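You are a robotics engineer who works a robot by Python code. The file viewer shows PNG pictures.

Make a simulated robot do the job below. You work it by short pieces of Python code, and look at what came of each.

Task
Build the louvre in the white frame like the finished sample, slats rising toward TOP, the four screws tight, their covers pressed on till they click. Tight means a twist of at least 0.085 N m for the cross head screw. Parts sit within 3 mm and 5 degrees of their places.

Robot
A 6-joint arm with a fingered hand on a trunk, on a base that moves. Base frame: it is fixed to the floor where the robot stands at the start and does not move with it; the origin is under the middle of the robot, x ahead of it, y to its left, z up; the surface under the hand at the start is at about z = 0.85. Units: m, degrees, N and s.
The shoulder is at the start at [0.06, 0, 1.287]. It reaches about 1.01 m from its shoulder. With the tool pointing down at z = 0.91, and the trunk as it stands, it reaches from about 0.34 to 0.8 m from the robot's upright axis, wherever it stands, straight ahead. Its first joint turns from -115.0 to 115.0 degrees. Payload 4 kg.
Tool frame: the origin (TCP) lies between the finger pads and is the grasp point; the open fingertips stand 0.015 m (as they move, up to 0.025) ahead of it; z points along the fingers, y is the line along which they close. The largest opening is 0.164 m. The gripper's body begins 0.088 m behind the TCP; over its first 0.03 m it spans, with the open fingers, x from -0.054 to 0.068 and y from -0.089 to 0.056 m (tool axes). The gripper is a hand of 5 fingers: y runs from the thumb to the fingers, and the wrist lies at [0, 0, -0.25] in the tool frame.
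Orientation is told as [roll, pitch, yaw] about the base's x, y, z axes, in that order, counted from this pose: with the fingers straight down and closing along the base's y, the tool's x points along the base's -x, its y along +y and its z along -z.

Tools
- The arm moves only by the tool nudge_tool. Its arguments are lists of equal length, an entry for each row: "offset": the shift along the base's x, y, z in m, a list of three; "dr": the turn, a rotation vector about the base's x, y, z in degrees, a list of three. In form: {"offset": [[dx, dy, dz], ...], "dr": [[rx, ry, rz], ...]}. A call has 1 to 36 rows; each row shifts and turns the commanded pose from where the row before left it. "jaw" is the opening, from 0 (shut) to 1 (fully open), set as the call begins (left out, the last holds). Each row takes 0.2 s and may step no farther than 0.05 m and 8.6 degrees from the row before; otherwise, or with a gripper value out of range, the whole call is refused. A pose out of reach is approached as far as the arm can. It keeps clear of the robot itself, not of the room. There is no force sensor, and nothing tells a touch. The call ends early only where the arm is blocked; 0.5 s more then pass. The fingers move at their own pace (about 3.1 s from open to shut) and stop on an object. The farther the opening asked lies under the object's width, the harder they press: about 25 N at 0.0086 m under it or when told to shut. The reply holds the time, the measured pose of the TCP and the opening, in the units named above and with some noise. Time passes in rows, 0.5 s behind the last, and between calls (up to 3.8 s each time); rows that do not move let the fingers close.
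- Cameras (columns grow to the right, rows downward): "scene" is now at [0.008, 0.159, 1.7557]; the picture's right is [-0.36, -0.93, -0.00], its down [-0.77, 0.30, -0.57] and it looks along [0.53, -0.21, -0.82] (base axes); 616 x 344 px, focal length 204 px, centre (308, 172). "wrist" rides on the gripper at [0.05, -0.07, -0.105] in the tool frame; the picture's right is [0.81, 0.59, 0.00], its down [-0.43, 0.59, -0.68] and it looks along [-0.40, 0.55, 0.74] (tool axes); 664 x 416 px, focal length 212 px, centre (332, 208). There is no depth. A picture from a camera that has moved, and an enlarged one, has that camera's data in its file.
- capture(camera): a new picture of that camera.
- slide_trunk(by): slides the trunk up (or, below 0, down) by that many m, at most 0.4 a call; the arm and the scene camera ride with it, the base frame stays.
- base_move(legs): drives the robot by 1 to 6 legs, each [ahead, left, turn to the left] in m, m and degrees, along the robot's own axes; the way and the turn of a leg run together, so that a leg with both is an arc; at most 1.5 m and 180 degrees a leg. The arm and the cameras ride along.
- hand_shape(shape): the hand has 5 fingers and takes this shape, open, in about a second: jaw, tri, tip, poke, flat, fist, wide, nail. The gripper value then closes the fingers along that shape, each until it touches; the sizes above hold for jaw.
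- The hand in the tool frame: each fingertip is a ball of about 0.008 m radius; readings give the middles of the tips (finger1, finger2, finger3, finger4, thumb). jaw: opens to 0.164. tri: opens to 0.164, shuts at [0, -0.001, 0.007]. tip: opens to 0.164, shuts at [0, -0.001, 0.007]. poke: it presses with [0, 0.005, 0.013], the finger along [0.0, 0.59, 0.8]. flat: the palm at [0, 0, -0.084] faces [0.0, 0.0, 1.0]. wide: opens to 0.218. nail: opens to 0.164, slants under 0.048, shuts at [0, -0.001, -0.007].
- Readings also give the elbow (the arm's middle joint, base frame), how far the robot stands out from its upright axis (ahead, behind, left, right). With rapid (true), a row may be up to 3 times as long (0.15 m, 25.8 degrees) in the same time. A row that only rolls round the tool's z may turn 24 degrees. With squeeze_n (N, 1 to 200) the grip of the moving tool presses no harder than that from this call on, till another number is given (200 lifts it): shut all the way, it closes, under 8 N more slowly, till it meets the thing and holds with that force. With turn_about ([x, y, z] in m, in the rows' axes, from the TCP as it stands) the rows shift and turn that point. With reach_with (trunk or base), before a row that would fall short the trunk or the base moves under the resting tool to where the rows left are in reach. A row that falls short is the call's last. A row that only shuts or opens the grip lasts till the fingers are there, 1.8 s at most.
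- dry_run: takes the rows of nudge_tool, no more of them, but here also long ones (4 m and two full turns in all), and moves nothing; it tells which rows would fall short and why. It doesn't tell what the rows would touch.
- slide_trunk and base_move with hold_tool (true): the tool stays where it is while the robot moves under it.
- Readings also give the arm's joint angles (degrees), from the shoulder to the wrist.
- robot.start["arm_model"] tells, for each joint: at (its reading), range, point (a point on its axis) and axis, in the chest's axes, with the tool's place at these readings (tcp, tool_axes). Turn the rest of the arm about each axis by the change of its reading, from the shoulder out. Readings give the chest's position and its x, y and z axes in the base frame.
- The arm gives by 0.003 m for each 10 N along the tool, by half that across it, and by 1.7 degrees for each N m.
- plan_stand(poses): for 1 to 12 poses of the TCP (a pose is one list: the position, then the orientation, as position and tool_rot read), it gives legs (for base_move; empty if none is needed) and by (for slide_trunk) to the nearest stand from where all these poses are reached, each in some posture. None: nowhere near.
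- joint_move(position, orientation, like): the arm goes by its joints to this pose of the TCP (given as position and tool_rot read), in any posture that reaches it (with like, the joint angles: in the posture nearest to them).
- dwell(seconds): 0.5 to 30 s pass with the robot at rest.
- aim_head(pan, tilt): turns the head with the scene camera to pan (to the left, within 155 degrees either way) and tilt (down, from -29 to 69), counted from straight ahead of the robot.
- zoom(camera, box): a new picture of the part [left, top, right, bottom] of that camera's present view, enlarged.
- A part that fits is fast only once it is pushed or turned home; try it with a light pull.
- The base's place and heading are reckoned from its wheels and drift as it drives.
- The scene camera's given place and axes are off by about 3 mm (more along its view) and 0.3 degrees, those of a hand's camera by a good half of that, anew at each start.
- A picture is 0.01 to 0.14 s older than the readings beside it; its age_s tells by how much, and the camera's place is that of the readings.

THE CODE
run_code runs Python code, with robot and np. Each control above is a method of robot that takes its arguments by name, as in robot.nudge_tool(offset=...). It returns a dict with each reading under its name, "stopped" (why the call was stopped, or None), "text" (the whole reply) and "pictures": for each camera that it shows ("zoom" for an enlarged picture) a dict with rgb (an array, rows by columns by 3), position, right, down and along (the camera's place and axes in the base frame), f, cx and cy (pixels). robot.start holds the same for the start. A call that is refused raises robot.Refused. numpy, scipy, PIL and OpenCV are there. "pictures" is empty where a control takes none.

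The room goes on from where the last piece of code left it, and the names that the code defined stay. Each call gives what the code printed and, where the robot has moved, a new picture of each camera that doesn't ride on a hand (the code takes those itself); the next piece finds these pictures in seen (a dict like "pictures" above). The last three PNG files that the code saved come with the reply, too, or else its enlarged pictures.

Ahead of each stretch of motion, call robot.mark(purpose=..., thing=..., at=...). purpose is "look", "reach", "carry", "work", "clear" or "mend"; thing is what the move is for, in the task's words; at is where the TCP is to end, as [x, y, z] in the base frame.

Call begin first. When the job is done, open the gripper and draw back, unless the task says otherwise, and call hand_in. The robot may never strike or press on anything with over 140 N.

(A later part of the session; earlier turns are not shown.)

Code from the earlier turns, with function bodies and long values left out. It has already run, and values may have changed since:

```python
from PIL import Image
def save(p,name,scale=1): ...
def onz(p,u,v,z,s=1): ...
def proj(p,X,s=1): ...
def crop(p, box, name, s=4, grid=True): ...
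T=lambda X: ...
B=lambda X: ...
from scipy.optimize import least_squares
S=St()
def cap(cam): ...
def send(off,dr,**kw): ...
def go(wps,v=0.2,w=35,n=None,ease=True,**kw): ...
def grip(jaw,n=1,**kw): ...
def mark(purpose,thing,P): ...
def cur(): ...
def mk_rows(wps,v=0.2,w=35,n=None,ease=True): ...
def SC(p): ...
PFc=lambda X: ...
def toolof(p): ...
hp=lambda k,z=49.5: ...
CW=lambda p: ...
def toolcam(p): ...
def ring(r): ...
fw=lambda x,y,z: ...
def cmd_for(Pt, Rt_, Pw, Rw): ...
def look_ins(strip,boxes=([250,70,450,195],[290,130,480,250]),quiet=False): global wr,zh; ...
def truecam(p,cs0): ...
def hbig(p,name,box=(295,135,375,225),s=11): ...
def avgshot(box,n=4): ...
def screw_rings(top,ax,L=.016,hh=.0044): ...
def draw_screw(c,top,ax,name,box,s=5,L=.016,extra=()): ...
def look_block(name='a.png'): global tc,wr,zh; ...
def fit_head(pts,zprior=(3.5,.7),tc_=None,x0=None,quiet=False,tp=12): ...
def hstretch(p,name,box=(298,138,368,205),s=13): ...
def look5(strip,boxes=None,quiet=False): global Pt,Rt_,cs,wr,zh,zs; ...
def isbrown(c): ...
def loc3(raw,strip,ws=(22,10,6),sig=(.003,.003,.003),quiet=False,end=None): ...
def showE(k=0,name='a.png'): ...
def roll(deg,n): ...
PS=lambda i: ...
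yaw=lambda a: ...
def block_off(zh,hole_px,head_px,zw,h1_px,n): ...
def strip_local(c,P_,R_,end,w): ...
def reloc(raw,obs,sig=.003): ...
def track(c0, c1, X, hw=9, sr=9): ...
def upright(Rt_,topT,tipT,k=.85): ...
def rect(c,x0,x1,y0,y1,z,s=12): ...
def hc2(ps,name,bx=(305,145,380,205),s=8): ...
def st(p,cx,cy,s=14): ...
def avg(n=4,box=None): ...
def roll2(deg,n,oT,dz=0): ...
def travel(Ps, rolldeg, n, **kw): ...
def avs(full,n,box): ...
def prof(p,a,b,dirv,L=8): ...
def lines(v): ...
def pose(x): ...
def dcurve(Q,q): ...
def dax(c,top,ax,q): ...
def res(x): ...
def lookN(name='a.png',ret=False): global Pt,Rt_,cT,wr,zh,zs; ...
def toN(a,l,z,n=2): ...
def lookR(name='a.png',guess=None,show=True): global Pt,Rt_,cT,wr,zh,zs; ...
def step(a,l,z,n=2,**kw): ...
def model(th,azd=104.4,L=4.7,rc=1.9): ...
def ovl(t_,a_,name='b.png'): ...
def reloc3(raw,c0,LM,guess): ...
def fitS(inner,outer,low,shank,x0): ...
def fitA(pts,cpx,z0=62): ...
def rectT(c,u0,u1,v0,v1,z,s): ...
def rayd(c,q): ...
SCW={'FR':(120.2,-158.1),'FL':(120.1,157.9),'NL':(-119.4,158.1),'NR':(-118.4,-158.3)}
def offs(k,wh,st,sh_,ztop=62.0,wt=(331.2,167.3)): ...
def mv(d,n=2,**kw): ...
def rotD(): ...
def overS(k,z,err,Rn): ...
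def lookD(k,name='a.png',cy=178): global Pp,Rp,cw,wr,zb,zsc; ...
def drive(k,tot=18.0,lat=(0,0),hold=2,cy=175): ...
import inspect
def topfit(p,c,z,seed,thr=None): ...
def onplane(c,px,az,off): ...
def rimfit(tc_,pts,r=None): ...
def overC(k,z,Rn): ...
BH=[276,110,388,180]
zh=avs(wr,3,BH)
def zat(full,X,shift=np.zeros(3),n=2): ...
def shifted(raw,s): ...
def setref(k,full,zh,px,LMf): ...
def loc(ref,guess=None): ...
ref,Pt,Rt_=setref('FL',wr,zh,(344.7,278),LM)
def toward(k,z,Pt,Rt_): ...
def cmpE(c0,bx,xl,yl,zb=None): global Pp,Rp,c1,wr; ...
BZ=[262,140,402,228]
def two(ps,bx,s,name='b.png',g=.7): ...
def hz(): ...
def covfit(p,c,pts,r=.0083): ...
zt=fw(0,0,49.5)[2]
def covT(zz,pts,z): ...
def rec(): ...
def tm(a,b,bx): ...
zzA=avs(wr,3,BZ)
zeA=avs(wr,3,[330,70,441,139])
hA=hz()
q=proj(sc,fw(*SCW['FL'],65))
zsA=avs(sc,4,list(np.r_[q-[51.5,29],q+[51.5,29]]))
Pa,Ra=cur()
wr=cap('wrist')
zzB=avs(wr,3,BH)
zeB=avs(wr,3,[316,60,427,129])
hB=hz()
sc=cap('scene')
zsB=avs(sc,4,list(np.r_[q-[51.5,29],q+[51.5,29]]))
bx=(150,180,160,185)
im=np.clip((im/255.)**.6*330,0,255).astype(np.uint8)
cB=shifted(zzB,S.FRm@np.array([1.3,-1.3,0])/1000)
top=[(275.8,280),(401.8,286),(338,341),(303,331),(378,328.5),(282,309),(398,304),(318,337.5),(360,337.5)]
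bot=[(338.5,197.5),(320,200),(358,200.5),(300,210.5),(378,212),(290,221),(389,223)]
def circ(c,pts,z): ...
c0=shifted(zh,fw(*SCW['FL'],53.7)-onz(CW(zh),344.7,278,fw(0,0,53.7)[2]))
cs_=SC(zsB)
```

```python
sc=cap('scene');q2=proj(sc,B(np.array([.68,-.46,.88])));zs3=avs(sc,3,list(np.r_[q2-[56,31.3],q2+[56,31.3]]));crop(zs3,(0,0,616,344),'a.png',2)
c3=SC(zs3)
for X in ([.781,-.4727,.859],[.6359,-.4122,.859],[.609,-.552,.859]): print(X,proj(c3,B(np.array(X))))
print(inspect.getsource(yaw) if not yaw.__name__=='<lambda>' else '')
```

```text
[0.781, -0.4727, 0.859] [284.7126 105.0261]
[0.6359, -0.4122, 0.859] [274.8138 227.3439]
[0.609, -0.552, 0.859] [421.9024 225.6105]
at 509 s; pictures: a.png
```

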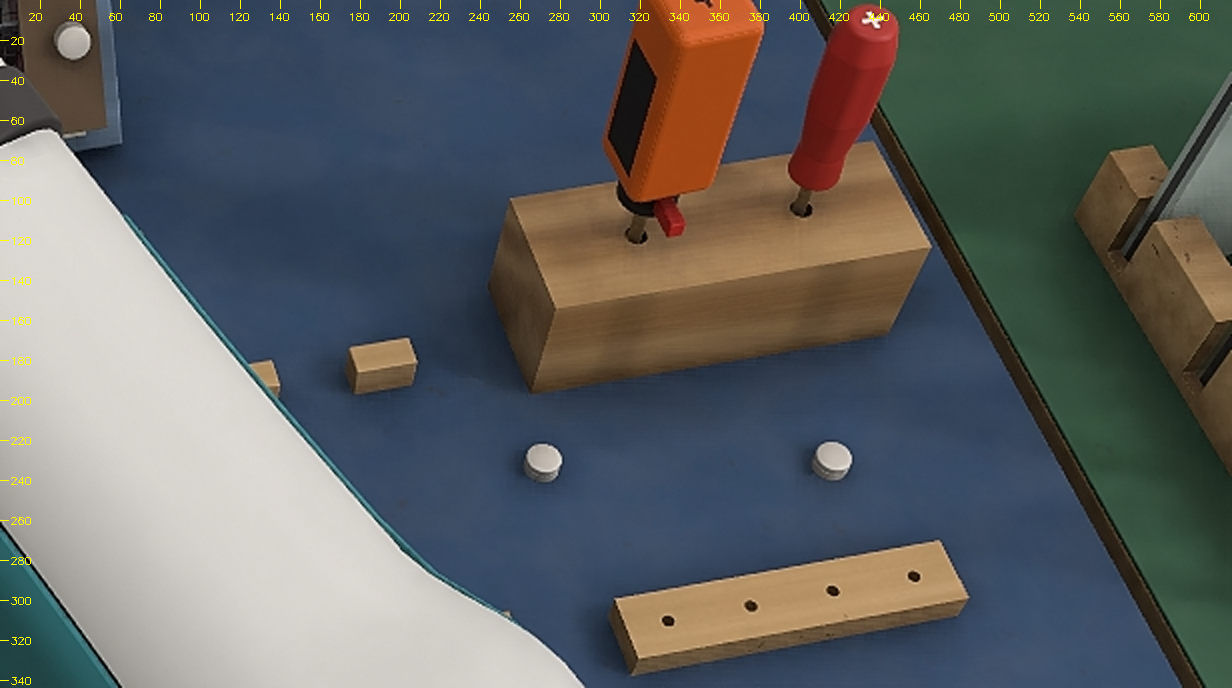

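```python
G2=np.array([.8176,-.4258,.866]);e2=np.array([.0045,.0015,.003]);R2=yaw(-92);Pa,Ra=cur()
wps=[(Pa+[0,-.03,.022],Ra),(np.array([.757,-.22,.988]),R2),(np.array([.776,-.312,.985]),R2),(np.array([.819,-.372,.972]),R2),(G2+e2+[.006,.007,.075],R2),(G2+e2+[.002,.003,.022],R2)]
off,dr=mk_rows(wps,.2,35);print(robot.dry_run(offset=off.tolist(),dr=dr.tolist())['text'][:300])
mark('reach','cover',G2)
go(wps,v=.2,jaw=.88,squeeze_n=25)
wr=cap('wrist');save(wr,'w.png');Pp,Rp=toolof(wr);print('pic TCP',T(Pp),S.r['fingertips'])
C2=np.array([.781,-.4727,.859]);zz=zat(wr,B(C2+[-.008,-.008,0]),n=3);cz=CW(zz);crop(zz,(130,0,530,416),'a.png',2);print(proj(cz,B(C2)))
```

```text
every row is in reach
fingertips at the last pose, as now bent (base frame): [[0.767, -0.549, 0.881], [0.75, -0.577, 0.881], [0.719, -0.571, 0.882], [0.715, -0.539, 0.881], [0.744, -0.525, 0.881]]
t 513.3 stopped None | TCP(table) [ 0.8179 -0.4234  0.8877] cmd-meas mm [6.2 2.1 3.3] rot err [-0.08  0.5  -0.15] w 0.1442 q [28. 71.  0. 58.  0. 50. 73.] chest z 1.2874
pic TCP [ 0.8184 -0.4241  0.8877] [[0.0764, -0.0257, 0.0066], [0.0476, 0.0647, 0.0075], [-0.0466, 0.0651, 0.0067], [-0.0763, -0.0256, 0.0065], [-0.0002, -0.0798, 0.0051]]
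[341.1924 160.9559]
at 513 s; pictures: scene, w.png, a.png
```

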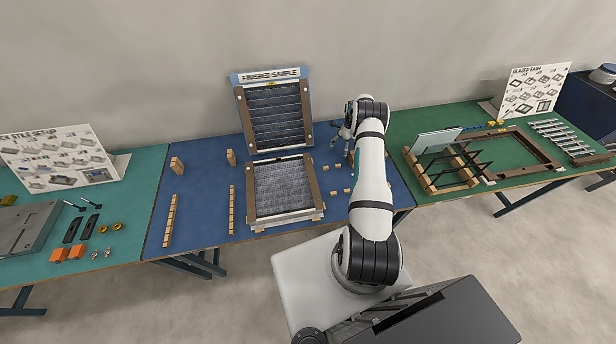

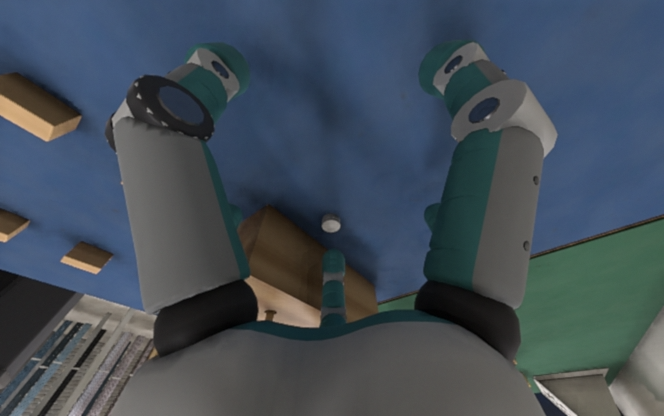

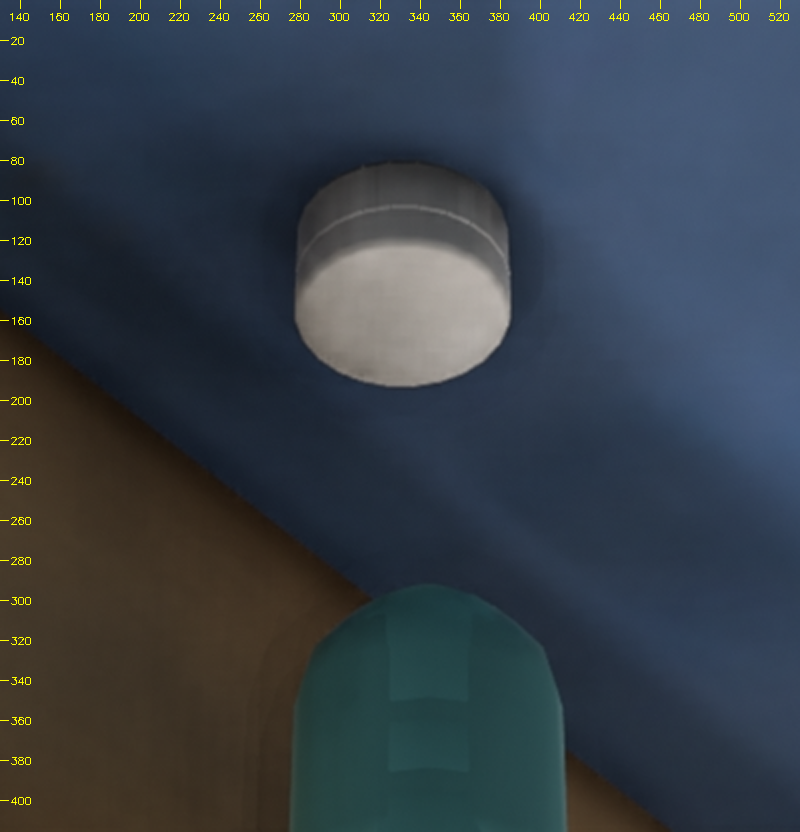

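```python
Xc=onz(cz,331.5,156.5,.859);ct=Rp.T@(Xc-Pp);e=np.array([np.cos(np.radians(126)),np.sin(np.radians(126)),0]);n_=np.array([-e[1],e[0],0])
print('cover',T(Xc),'radial',ct@e,'lateral',ct@n_)
tcz=toolcam(zz);Xf=onz(tcz,344,380,.000);print('finger',Xf@e,Xf@n_)
print('block base edge',T(onz(cz,200,208,.85)),T(onz(cz,300,287,.85)))
print('n in table',T(Rp@n_),'e',T(Rp@e))
```

```text
cover [ 0.7804 -0.471   0.859 ] radial 0.060513486028449574 lateral 0.0012367955174278098
finger 0.0783870297655218 -0.0006566609271254295
block base edge [ 0.7486 -0.4749  0.85  ] [ 0.7483 -0.5028  0.85  ]
n in table [-0.7891  0.6143 -0.003 ] e [-0.6143 -0.7891 -0.0056]
at 513 s; pictures: none, as the robot has not moved
```

```python
Pa,Ra=cur();d=np.array([-.0024,0,-.0210])
go([(Pa+d*[1,1,.4],Ra),(Pa+d,Ra)],v=.04)
def covlook(guess,name='a.png'):
    global wr,zz,cz,Pp,Rp
    wr=cap('wrist');Pp,Rp=toolof(wr);print('pic TCP',T(Pp),S.r['fingertips'])
    zz=zat(wr,Pp+Rp@np.array(guess),n=2);cz=CW(zz);crop(zz,(130,0,530,416),name,2)
covlook(e*.062+[0,0,.008],'b.png')
grip(.55,n=1,squeeze_n=8)
covlook(e*.04+[0,0,.008])
```

```text
t 514.6 stopped None | TCP(table) [ 0.816  -0.4235  0.8676] cmd-meas mm [5.7 2.2 2.4] rot err [-0.29  0.31 -0.15] w 0.1442 q [28. 74.  0. 57.  0. 49. 73.] chest z 1.2874
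pic TCP [ 0.8164 -0.4239  0.8661] [[0.0764, -0.0257, 0.0066], [0.0476, 0.0647, 0.0075], [-0.0466, 0.0651, 0.0067], [-0.0763, -0.0256, 0.0065], [-0.0002, -0.0798, 0.0051]]
t 516.7 stopped None | TCP(table) [ 0.816  -0.4235  0.8676] cmd-meas mm [5.7 2.2 2.4] rot err [-0.09  0.4  -0.15] w 0.09 q [28. 74.  0. 57.  0. 49. 73.] chest z 1.2874
pic TCP [ 0.8163 -0.4238  0.8661] [[0.0499, -0.0162, 0.0058], [0.0311, 0.0423, 0.0058], [-0.0315, 0.0428, 0.0076], [-0.0502, -0.016, 0.006], [0.0005, -0.0543, 0.0067]]
at 517 s; pictures: scene, b.png, a.png
```

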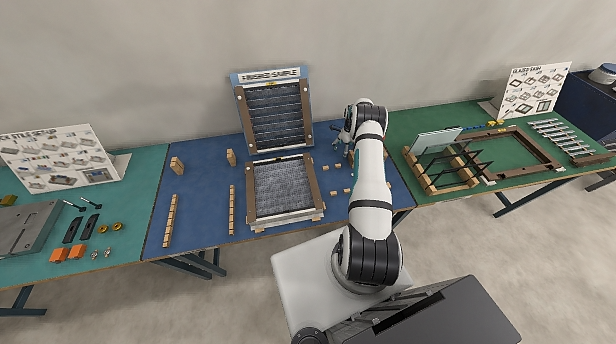

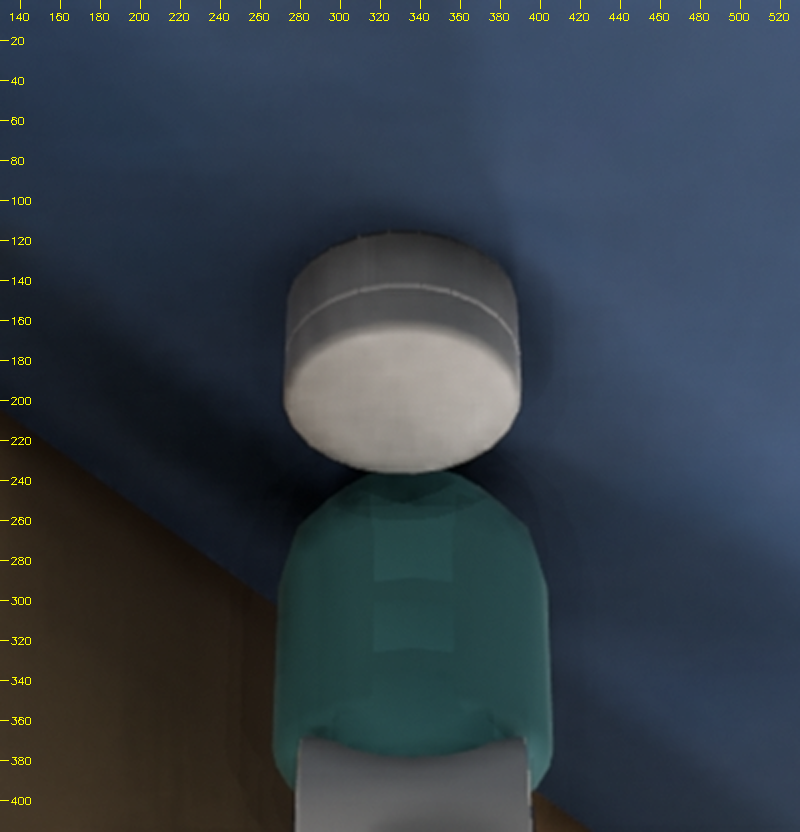

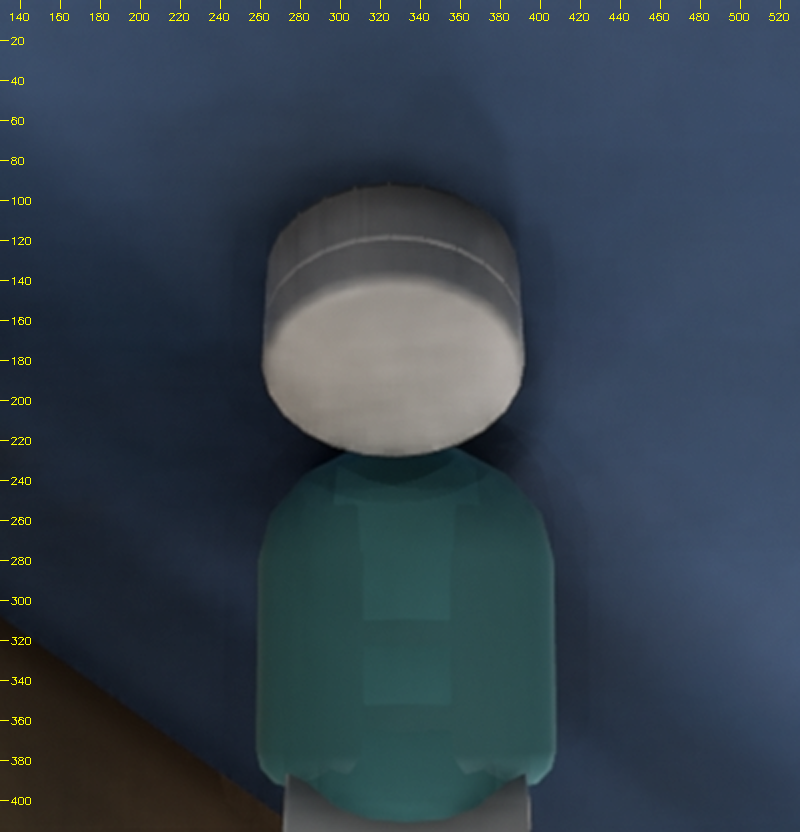

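```python
r=grip(0,n=2,squeeze_n=6)
wr=cap('wrist');zz=avs(wr,2,BZ);crop(zz,(200,80,480,330),'a.png',3);print(r['fingertips'])
```

```text
t 520.2 stopped None | TCP(table) [ 0.8162 -0.4234  0.8681] cmd-meas mm [5.5 2.1 1.9] rot err [ 0.01  0.4  -0.15] w 0.0118 q [28. 73.  0. 57.  0. 49. 73.] chest z 1.2874
[[0.0108, -0.0044, 0.0077], [0.0063, 0.0095, 0.0074], [-0.01, 0.0136, 0.0063], [-0.0177, -0.0063, 0.0073], [-0.0001, -0.0145, 0.0074]]
at 520 s; pictures: scene, a.png
```

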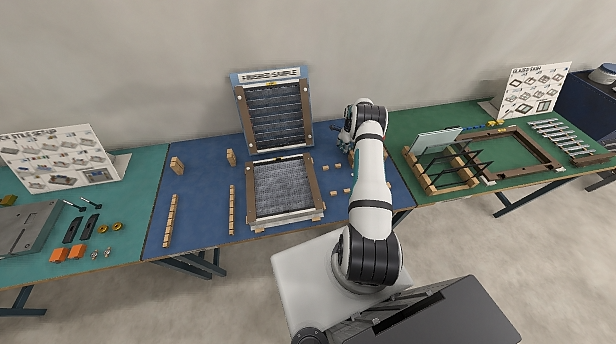

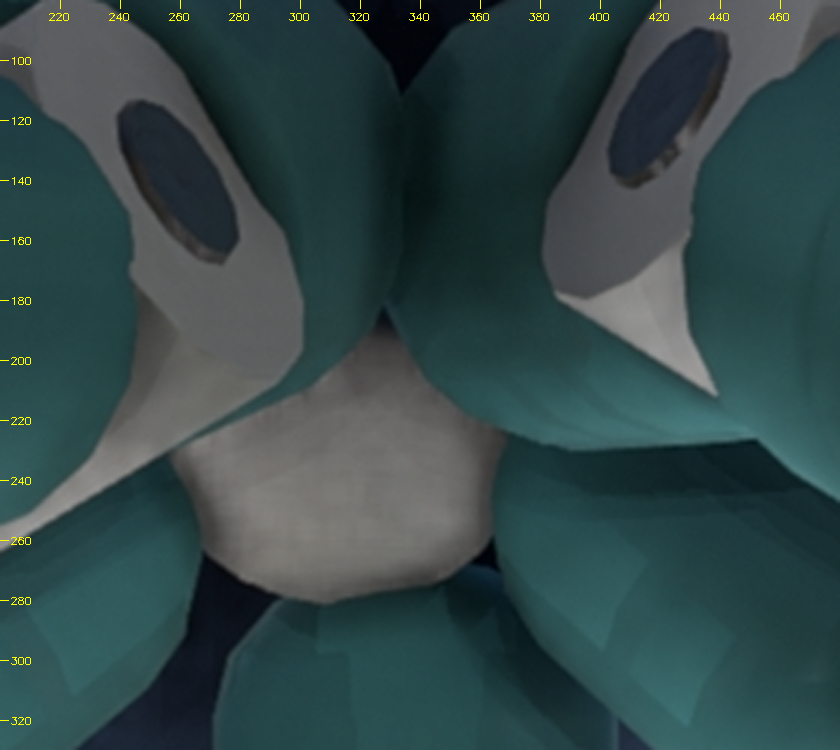

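```python
xy=covT(zz,[(308,281),(270,265),(362,260),(285,275.5),(345,273)],.0078)
mark('carry','cover',T(fw(*SCW['FR'],67)))
send(np.array([[0,0,.004],[0,0,.008],[0,0,.008],[0,0,.008],[0,0,.005]]),np.zeros((5,3)));print(S.r['fingertips'])
wr=cap('wrist');zz=avs(wr,3,BZ);two([zz],(220,140,420,320),5,name='a.png')
```

```text
cover in tool [-4.0629 -0.1281] [ 0.08 -0.13 -0.02  0.07 -0.07]
t 521.7 stopped None | TCP(table) [ 0.8161 -0.4239  0.8992] cmd-meas mm [5.6 2.6 3.8] rot err [-0.09  0.4  -0.15] w 0.0 q [28. 69.  0. 60.  0. 50. 73.] chest z 1.2874
[[0.0093, -0.0039, 0.0116], [0.0049, 0.0076, 0.0111], [-0.0084, 0.0097, 0.01], [-0.0112, -0.0044, 0.0084], [0.0005, -0.01, 0.0089]]
at 522 s; pictures: scene, a.png
```

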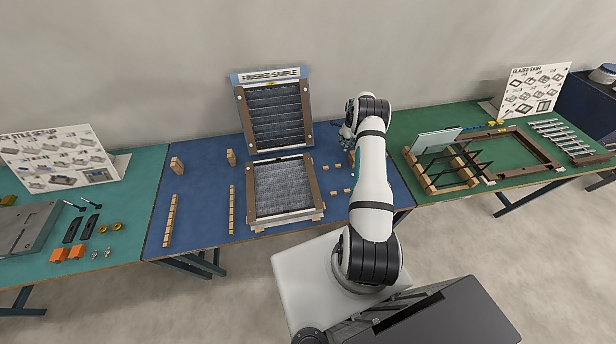

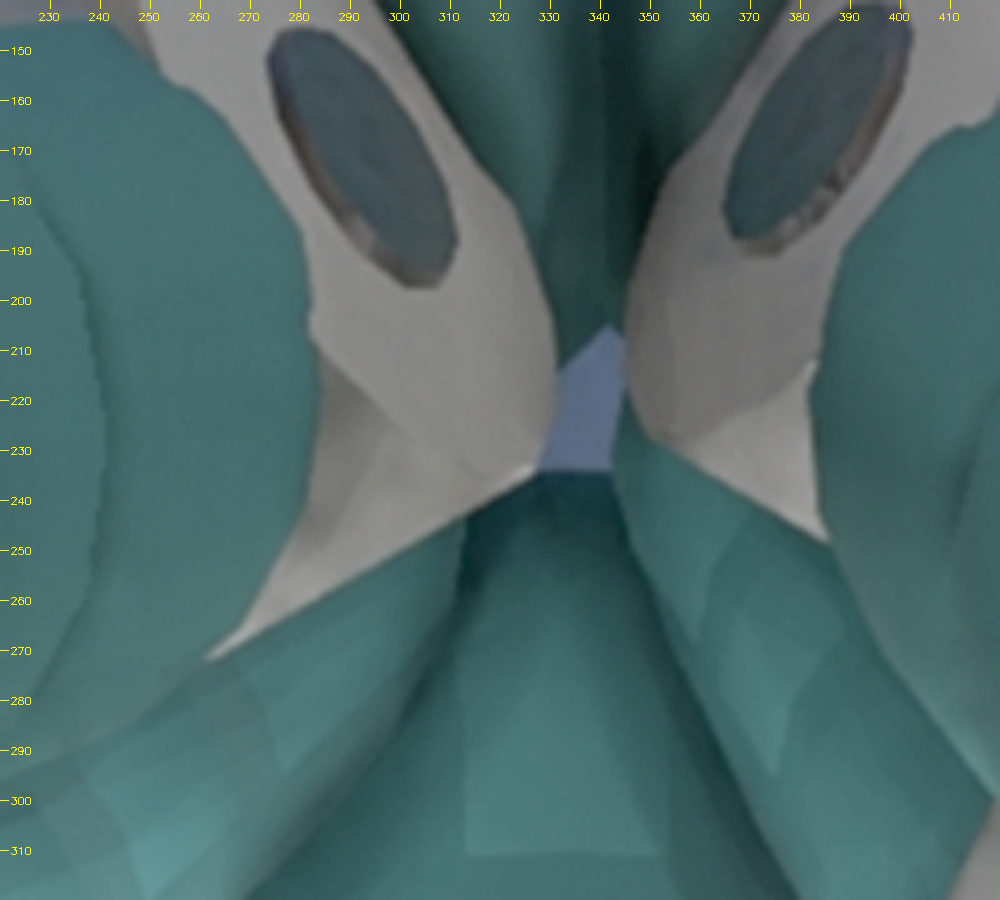

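```python
save(wr,'w.png');zz=avs(wr,2,[262,100,402,188]);crop(zz,(0,0,664,416),'a.png',2)
sc=cap('scene');q2=proj(sc,B(np.array([.81,-.42,.87])));zs3=avs(sc,3,list(np.r_[q2-[51.5,29],q2+[51.5,29]]));crop(zs3,(158,72,458,272),'b.png',4)
```

```text
at 522 s; pictures: w.png, a.png, b.png
```

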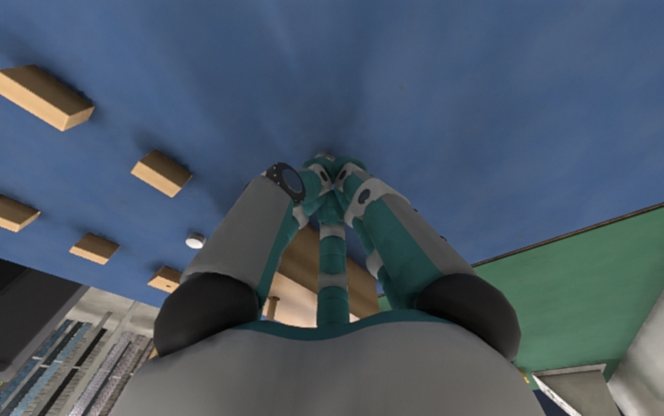

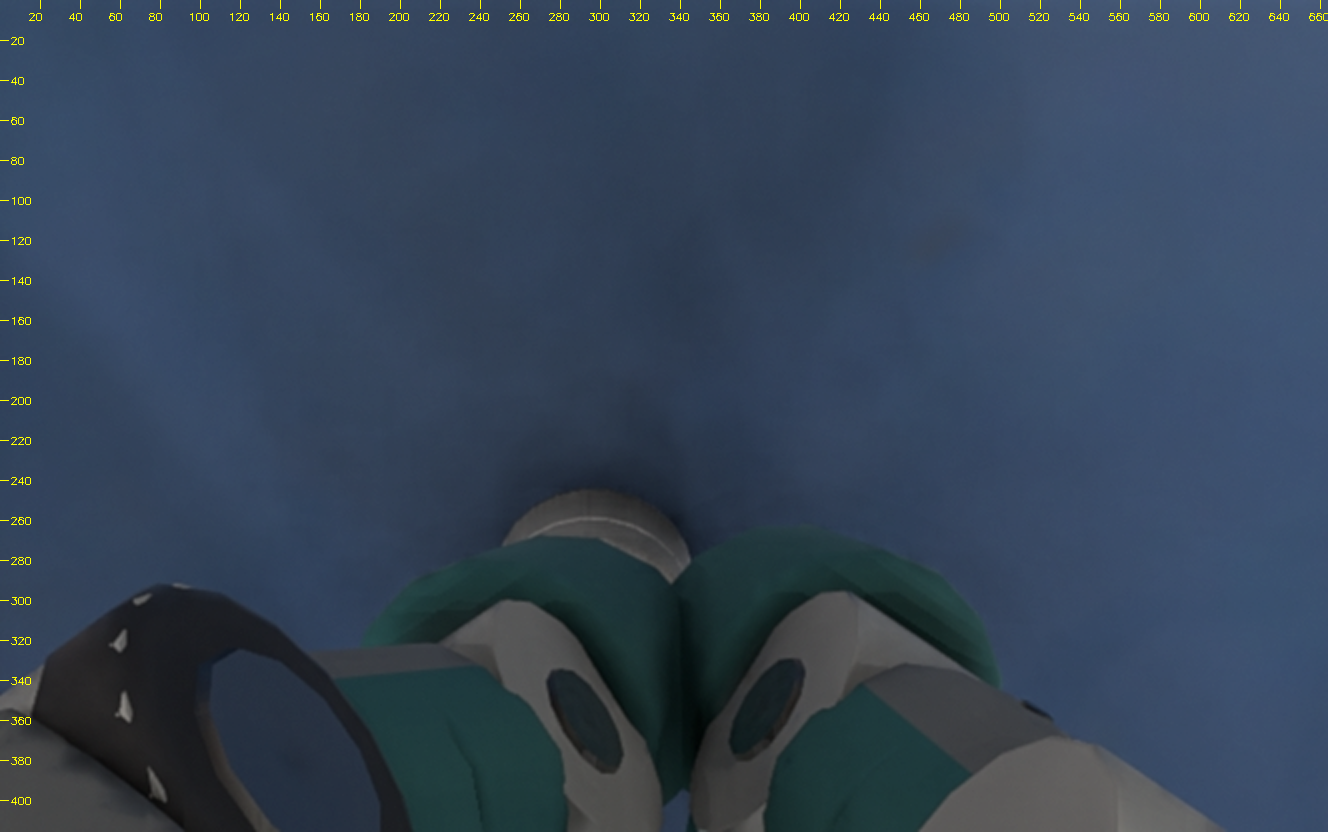

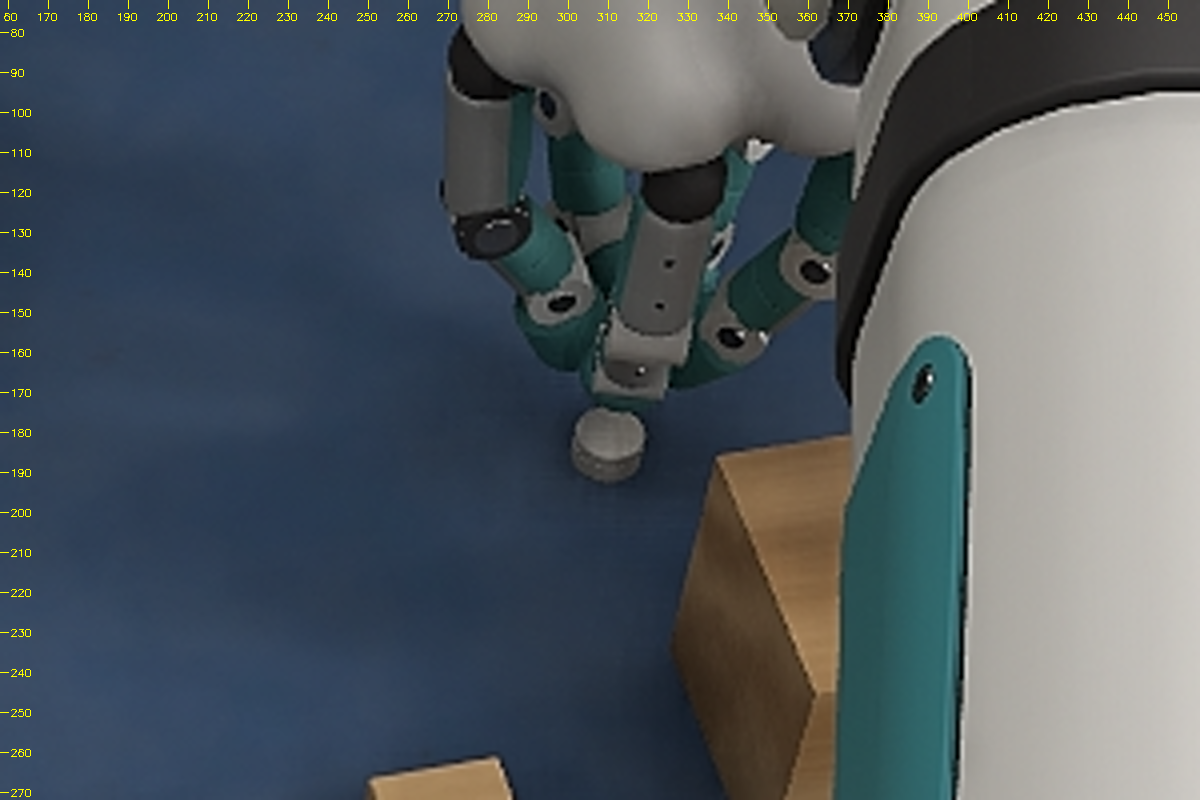

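```python
cz=CW(zz);Pp,Rp=toolof(zz);Xe=onz(cz,297,244.5,.850);h=Xe-cz['position'];h[2]=0;Xc=Xe+h/np.linalg.norm(h)*.0084
print('cover',T(Xc),'TCP',T(Pp),'scene',T(onz(SC(zs3),310.7,180.5,.859)))
Pa,Ra=cur();d=T(Xc-Pp);d[2]=-.0335;print(d)
mark('mend','cover',Pa+d)
go([(Pa+d*[1,1,.25],Ra),(Pa+d,Ra)],n=8,jaw=.27,squeeze_n=25)
wr=cap('wrist');Pp,Rp=toolof(wr);print('pic TCP',T(Pp),S.r['fingertips'])
zz=avs(wr,2,BZ);crop(zz,(200,80,480,330),'a.png',3)
```

```text
cover [ 0.8091 -0.4238  0.85  ] TCP [ 0.8169 -0.4249  0.8986] scene [ 0.807  -0.4216  0.859 ]
[-0.0078  0.001  -0.0335]
t 523.6 stopped None | TCP(table) [ 0.8094 -0.4219  0.8656] cmd-meas mm [4.6 1.7 3.9] rot err [-0.19  0.21 -0.15] w 0.0453 q [28. 72.  0. 60.  0. 48. 73.] chest z 1.2874
pic TCP [ 0.8085 -0.422   0.8668] [[0.0282, -0.009, 0.0066], [0.0177, 0.0255, 0.0064], [-0.018, 0.0253, 0.0058], [-0.0285, -0.0091, 0.0047], [-0.0005, -0.0299, 0.007]]
at 524 s; pictures: scene, a.png
```

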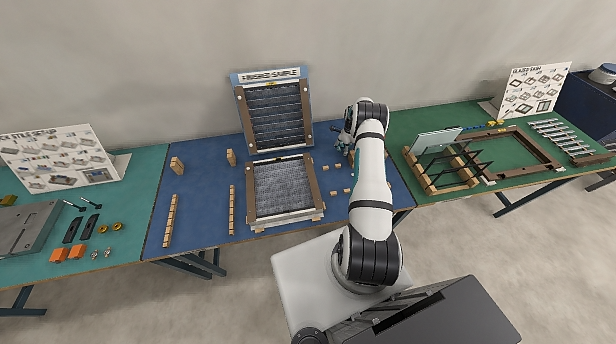

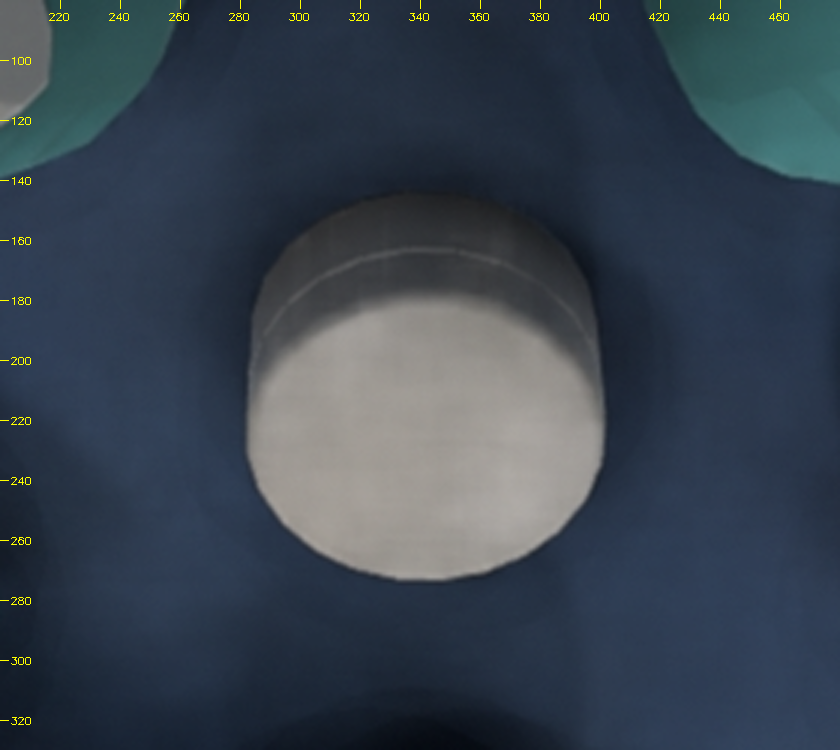

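```python
r=send(np.array([B(np.array([.0003,-.0005,-.0008])),[0,0,0],[0,0,0],[0,0,0],[0,0,0],[0,0,0]]),np.zeros((6,3)),jaw=0,squeeze_n=5);print(r['fingertips'])
wr=cap('wrist');zz=avs(wr,2,BZ);two([zz],(240,130,440,310),5,name='a.png')
```

```text
t 526.4 stopped None | TCP(table) [ 0.8079 -0.4219  0.8661] cmd-meas mm [6.3 1.1 2.6] rot err [-0.19  0.41 -0.05] w 0.0118 q [28. 72.  0. 60.  0. 48. 73.] chest z 1.2874
[[0.0117, -0.0043, 0.007], [0.0089, 0.0119, 0.0071], [-0.0091, 0.0118, 0.0052], [-0.0133, -0.0042, 0.0063], [-0.0005, -0.0123, 0.0055]]
at 526 s; pictures: scene, a.png
```

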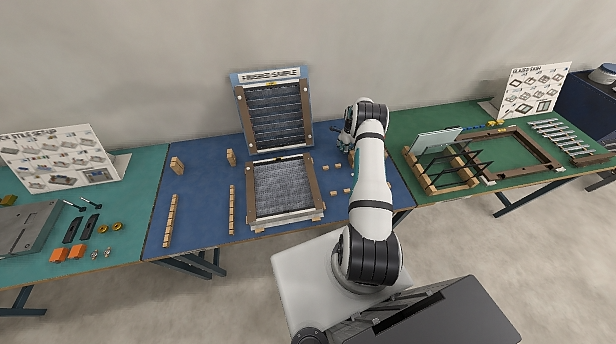

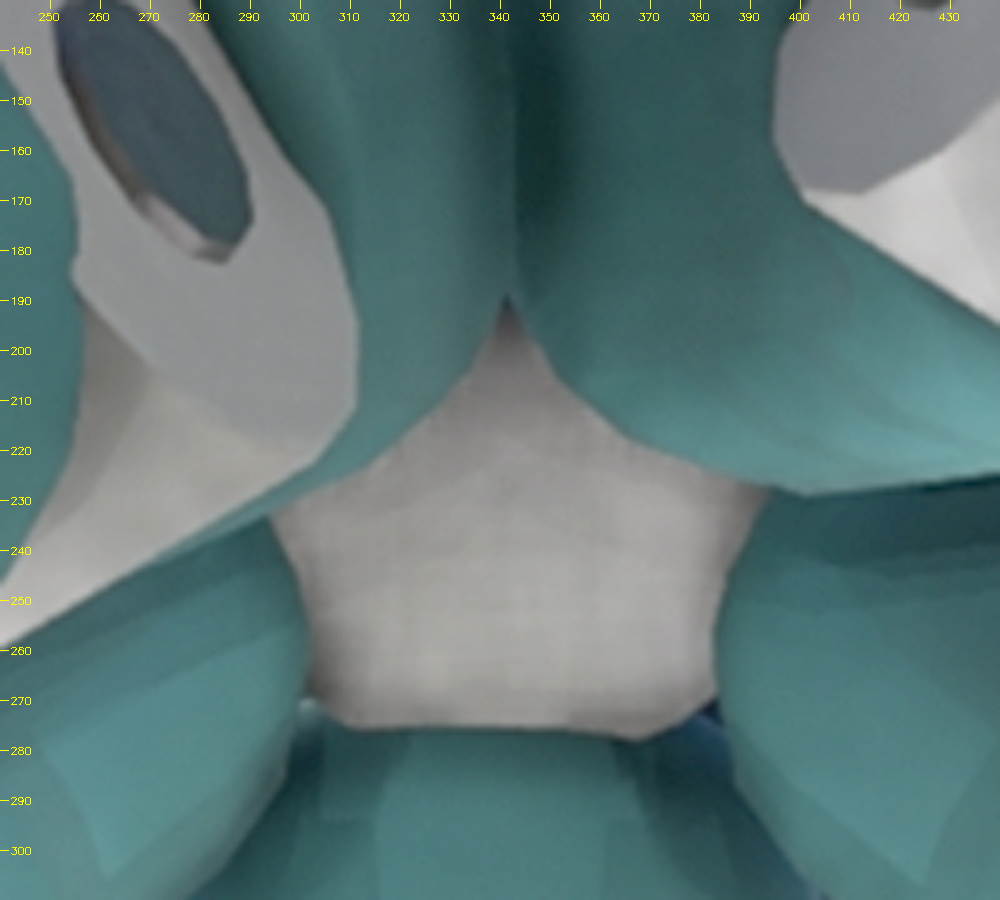

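```python
mark('carry','cover',T(fw(*SCW['FR'],67)))
send(np.array([[0,0,.003],[0,0,.007],[0,0,.008],[0,0,.008],[0,0,.005]]),np.zeros((5,3)));print(S.r['fingertips'])
wr=cap('wrist');zz=avs(wr,2,BZ);two([zz],(240,130,440,310),5,name='a.png')
```

```text
t 527.8 stopped None | TCP(table) [ 0.81   -0.4238  0.8956] cmd-meas mm [4.3 3.  4.1] rot err [-0.09  0.4  -0.15] w 0.0114 q [28. 68.  0. 62.  0. 49. 73.] chest z 1.2874
[[0.0117, -0.0043, 0.007], [0.0082, 0.0122, 0.0068], [-0.0095, 0.0128, 0.0063], [-0.0133, -0.0042, 0.0063], [-0.0005, -0.0123, 0.0055]]
at 528 s; pictures: scene, a.png
```

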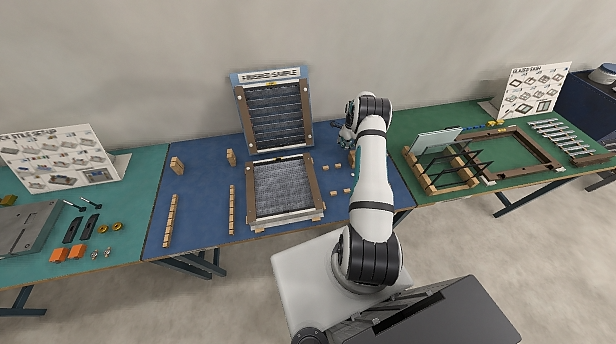

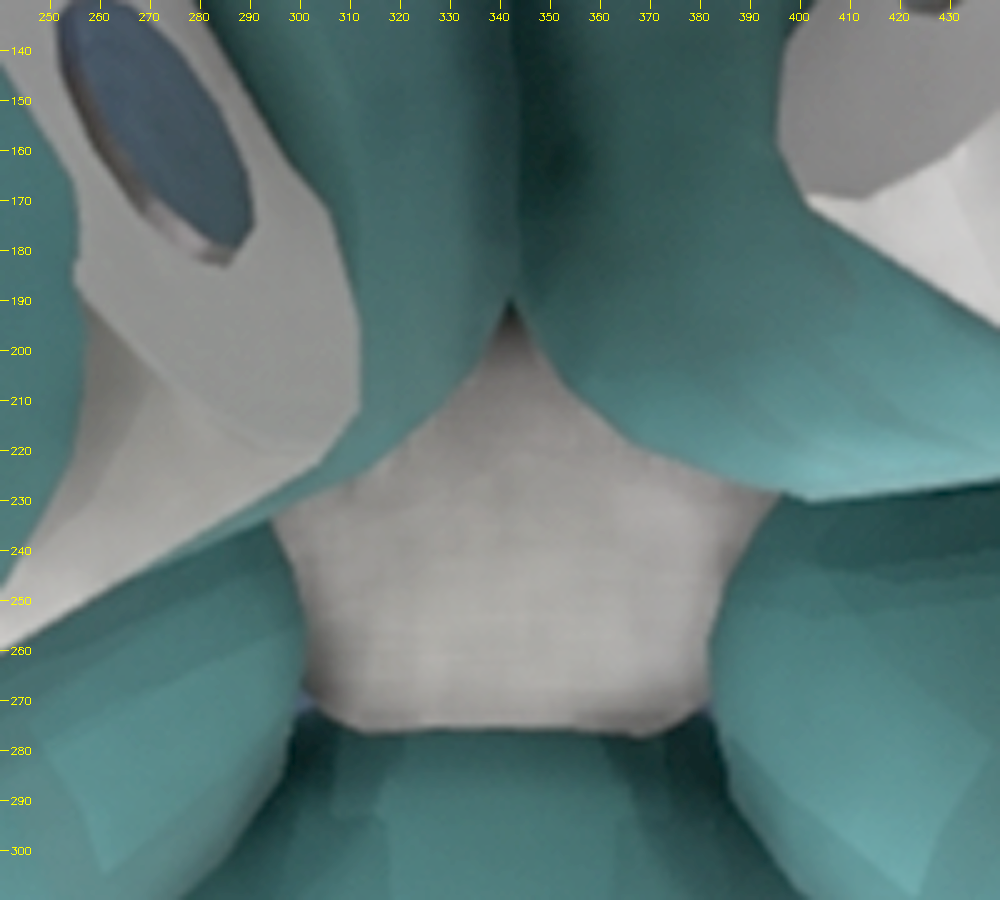

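```python
xy=covT(zz,[(301,268),(307,273),(376,274),(382,269.5)],.0070)
cvT=np.array([xy[0],xy[1],.016])
Rn=yaw(-90);Ph=overC('FR',53.7+39,Rn)+[.0005,0,.001];Pa,Ra=cur();print(Ph)
go([(Pa+[-.005,.015,.03],Ra),(np.array([.775,-.32,.965]),Ra),(Ph+[0,-.03,.01],Rn),(Ph+[0,0,.003],Rn),(Ph,Rn)],v=.16)
wr=cap('wrist');save(wr,'w.png');zh=avs(wr,3,BH);ch=CW(zh);crop(zh,(180,60,500,340),'a.png',3)
Pp,Rp=toolof(wr);print('pic',PFc(Pp+Rp@cvT),'meas',PFc(S.P+S.R@cvT),'cmd',PFc(S.cP+S.cR@cvT),S.r['fingertips'],proj(ch,fw(*SCW['FR'],53.7)))
zz=avs(wr,2,BZ);two([zz],(240,130,440,310),4,name='b.png')
```

```text
cover in tool [-0.3339  2.0013] [-0.07  0.06  0.06 -0.06]
[ 0.7536 -0.189   0.9613]
t 531.3 stopped None | TCP(table) [ 0.7489 -0.1909  0.9573] cmd-meas mm [4.7 1.9 4. ] rot err [0.   0.3  0.05] w 0.0116 q [ 8. 48.  0. 92.  0. 40. 91.] chest z 1.2868
pic [ 121.53 -157.81   91.4 ] meas [ 120.44 -157.72   91.06] cmd [ 125.09 -155.78   95.1 ] [[0.0117, -0.0043, 0.007], [0.009, 0.0121, 0.0057], [-0.0095, 0.0128, 0.0063], [-0.0133, -0.004, 0.0057], [-0.0005, -0.0123, 0.0055]] [334.7099 277.0464]
at 531 s; pictures: scene, w.png, a.png, b.png
```

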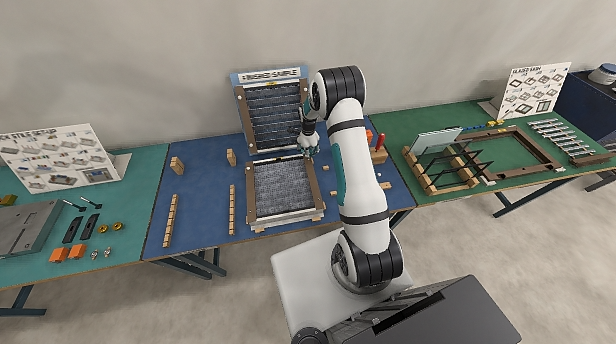

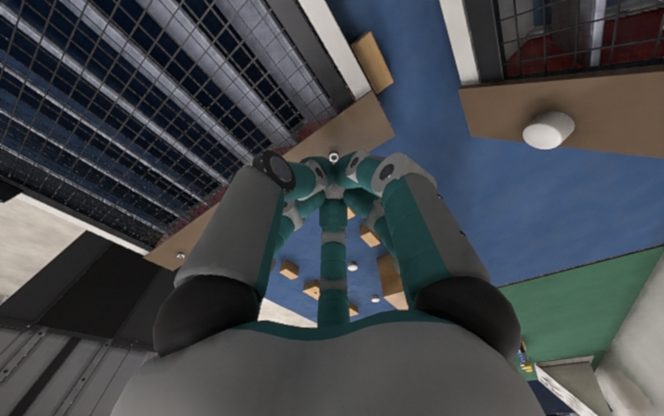

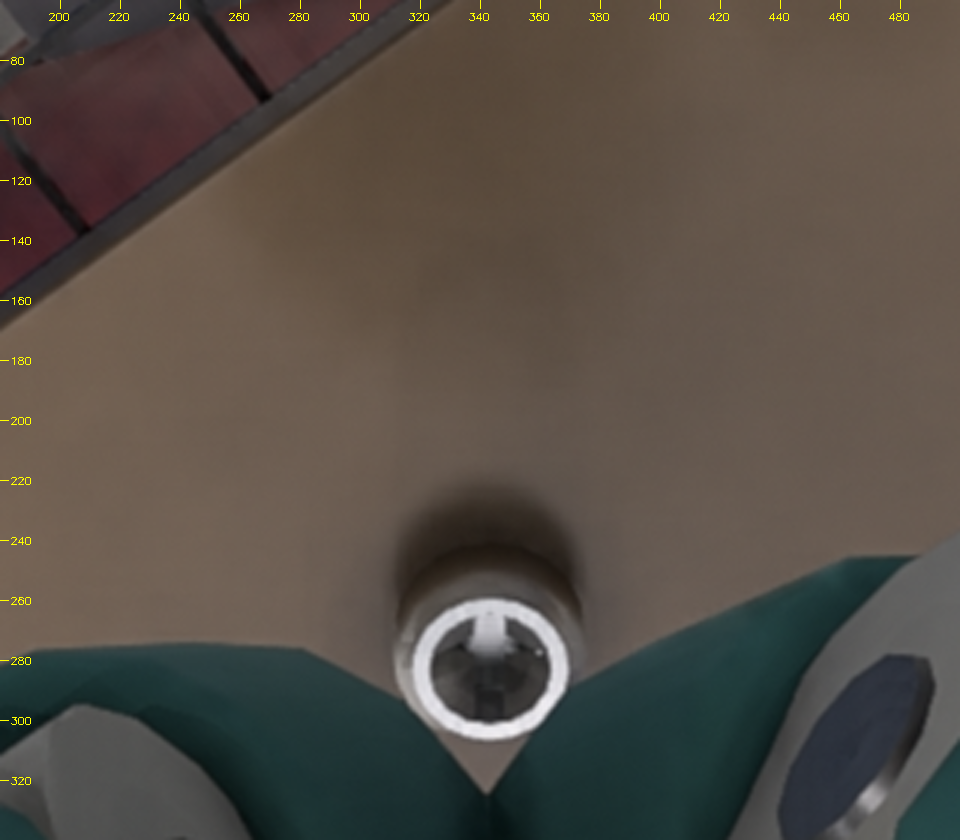

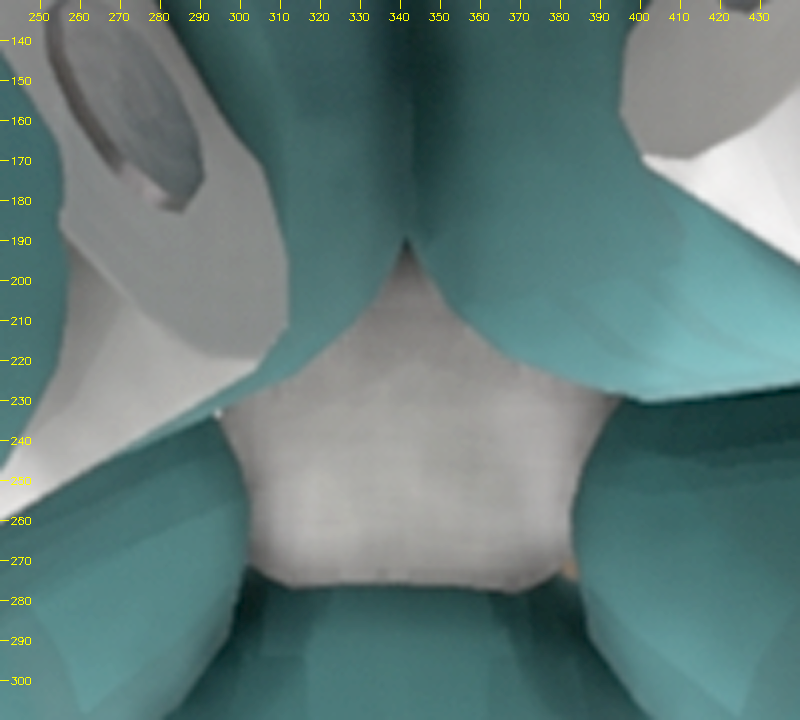

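```python
cvT=np.array([-.0006,.0019,.016])
ref,Pt,Rt_=setref('FR',wr,zh,(343.7,283),[(163,-137,49.5)])
d=toward('FR',56.0,Pt,Rt_);print(d)
Pa,Ra=cur();dT=T(S.FRm@d/1000)
go([(Pa+dT*[1,1,.6],Ra),(Pa+dT,Ra)],v=.05)
cmpE(ref[0][1],(150,180,-150,-125),170,-133)
```

```text
shift [-0.48  1.5   0.  ] cover [ 120.77 -156.21   91.4 ] true-cmd [-4.15 -0.51 -3.7 ]
[ -0.57  -1.89 -35.4 ]
t 532.8 stopped None | TCP(table) [ 0.7485 -0.1926  0.9225] cmd-meas mm [4.6 1.7 3.4] rot err [-0.1   0.3  -0.05] w 0.0116 q [ 8. 52.  0. 90.  0. 37. 91.] chest z 1.2868
pic [ 120.52 -159.1    56.06] meas [ 119.76 -159.29   56.26] cmd [ 124.25 -157.57   59.7 ] [[0.0117, -0.0043, 0.007], [0.009, 0.0121, 0.0057], [-0.0095, 0.0128, 0.0063], [-0.0133, -0.004, 0.0057], [-0.0005, -0.0123, 0.0055]]
at 533 s; pictures: scene, t.png
```

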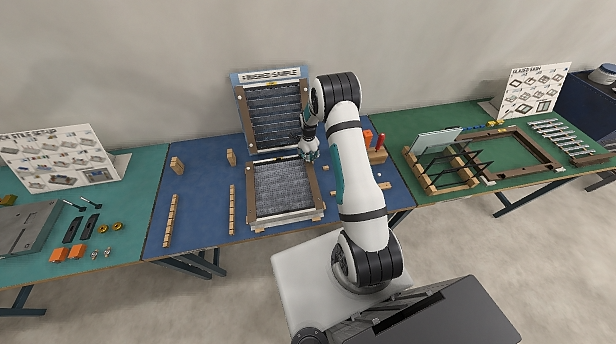

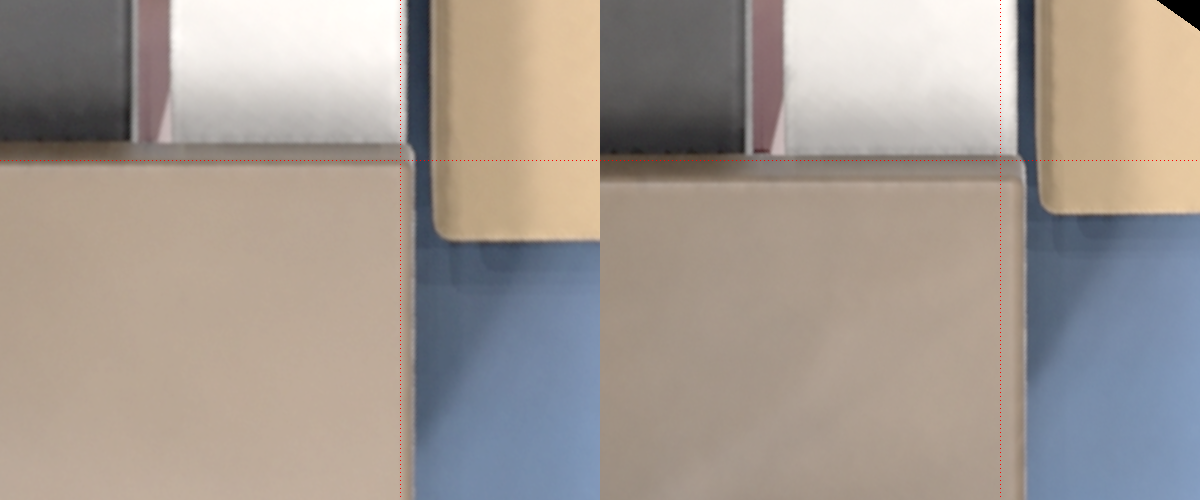

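```python
def presson(lat=(0,0),zc=68.0,zp=58.0):
    z=hz()[2];mark('work','cover',cur()[0]+[0,0,(69-z)/1000])
    o=np.zeros((4,3));o[:,2]=(zc-z)/4000;o[0,:2]=(S.FRm@[lat[0],lat[1],0])[:2]/1000
    send(o,np.zeros((4,3)));print('  set',np.round(hz(),1),S.r['fingertips'])
    o=np.zeros((6,3));o[:5,2]=(zp-zc)/5000
    send(o,np.zeros((6,3)),jaw=0,squeeze_n=20);h=hz();print('  pressed',np.round(h,1),S.r['fingertips']);return h
def pullchk(zn,dz=2.0):
    z=hz()[2];o=np.zeros((3,3));o[:,2]=(zn-z)/3000
    send(o,np.zeros((3,3)),jaw=0,squeeze_n=5);h0=np.array(hz());print('  eased',h0.round(1))
    o=np.zeros((2,3));o[:,2]=dz/2000;send(o,np.zeros((2,3)));h1=np.array(hz());print('  pulled',h1.round(1),'rise',(h1-h0).round(2),S.r['fingertips'])
h=presson((.2,.2))
wr=cap('wrist');zz=avs(wr,2,BZ);two([zz],(240,130,440,310),4,name='b.png')
```

```text
t 533.8 stopped None | TCP(table) [ 0.7485 -0.1923  0.9174] cmd-meas mm [4.7 1.6 0.8] rot err [-0.1   0.5  -0.05] w 0.0115 q [ 8. 53.  0. 90.  0. 36. 91.] chest z 1.287
  set [67.4 67.2 68. ] [[0.0114, -0.0041, 0.0054], [0.0085, 0.0119, 0.0064], [-0.0086, 0.0121, 0.0065], [-0.0126, -0.0039, 0.0073], [-0.0005, -0.0123, 0.0055]]
t 535.0 stopped None | TCP(table) [ 0.7494 -0.1908  0.915 ] cmd-meas mm [ 3.9  0.2 -6.8] rot err [-0.    0.5  -0.05] w 0.0125 q [ 8. 54.  0. 89.  0. 36. 91.] chest z 1.2874
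  pressed [64.5 64.8 58. ] [[0.0107, -0.0036, 0.0055], [0.0082, 0.0109, 0.0061], [-0.0096, 0.0105, 0.0046], [-0.0129, -0.0037, 0.0065], [0.0006, -0.0115, 0.0043]]
at 535 s; pictures: scene, b.png
```

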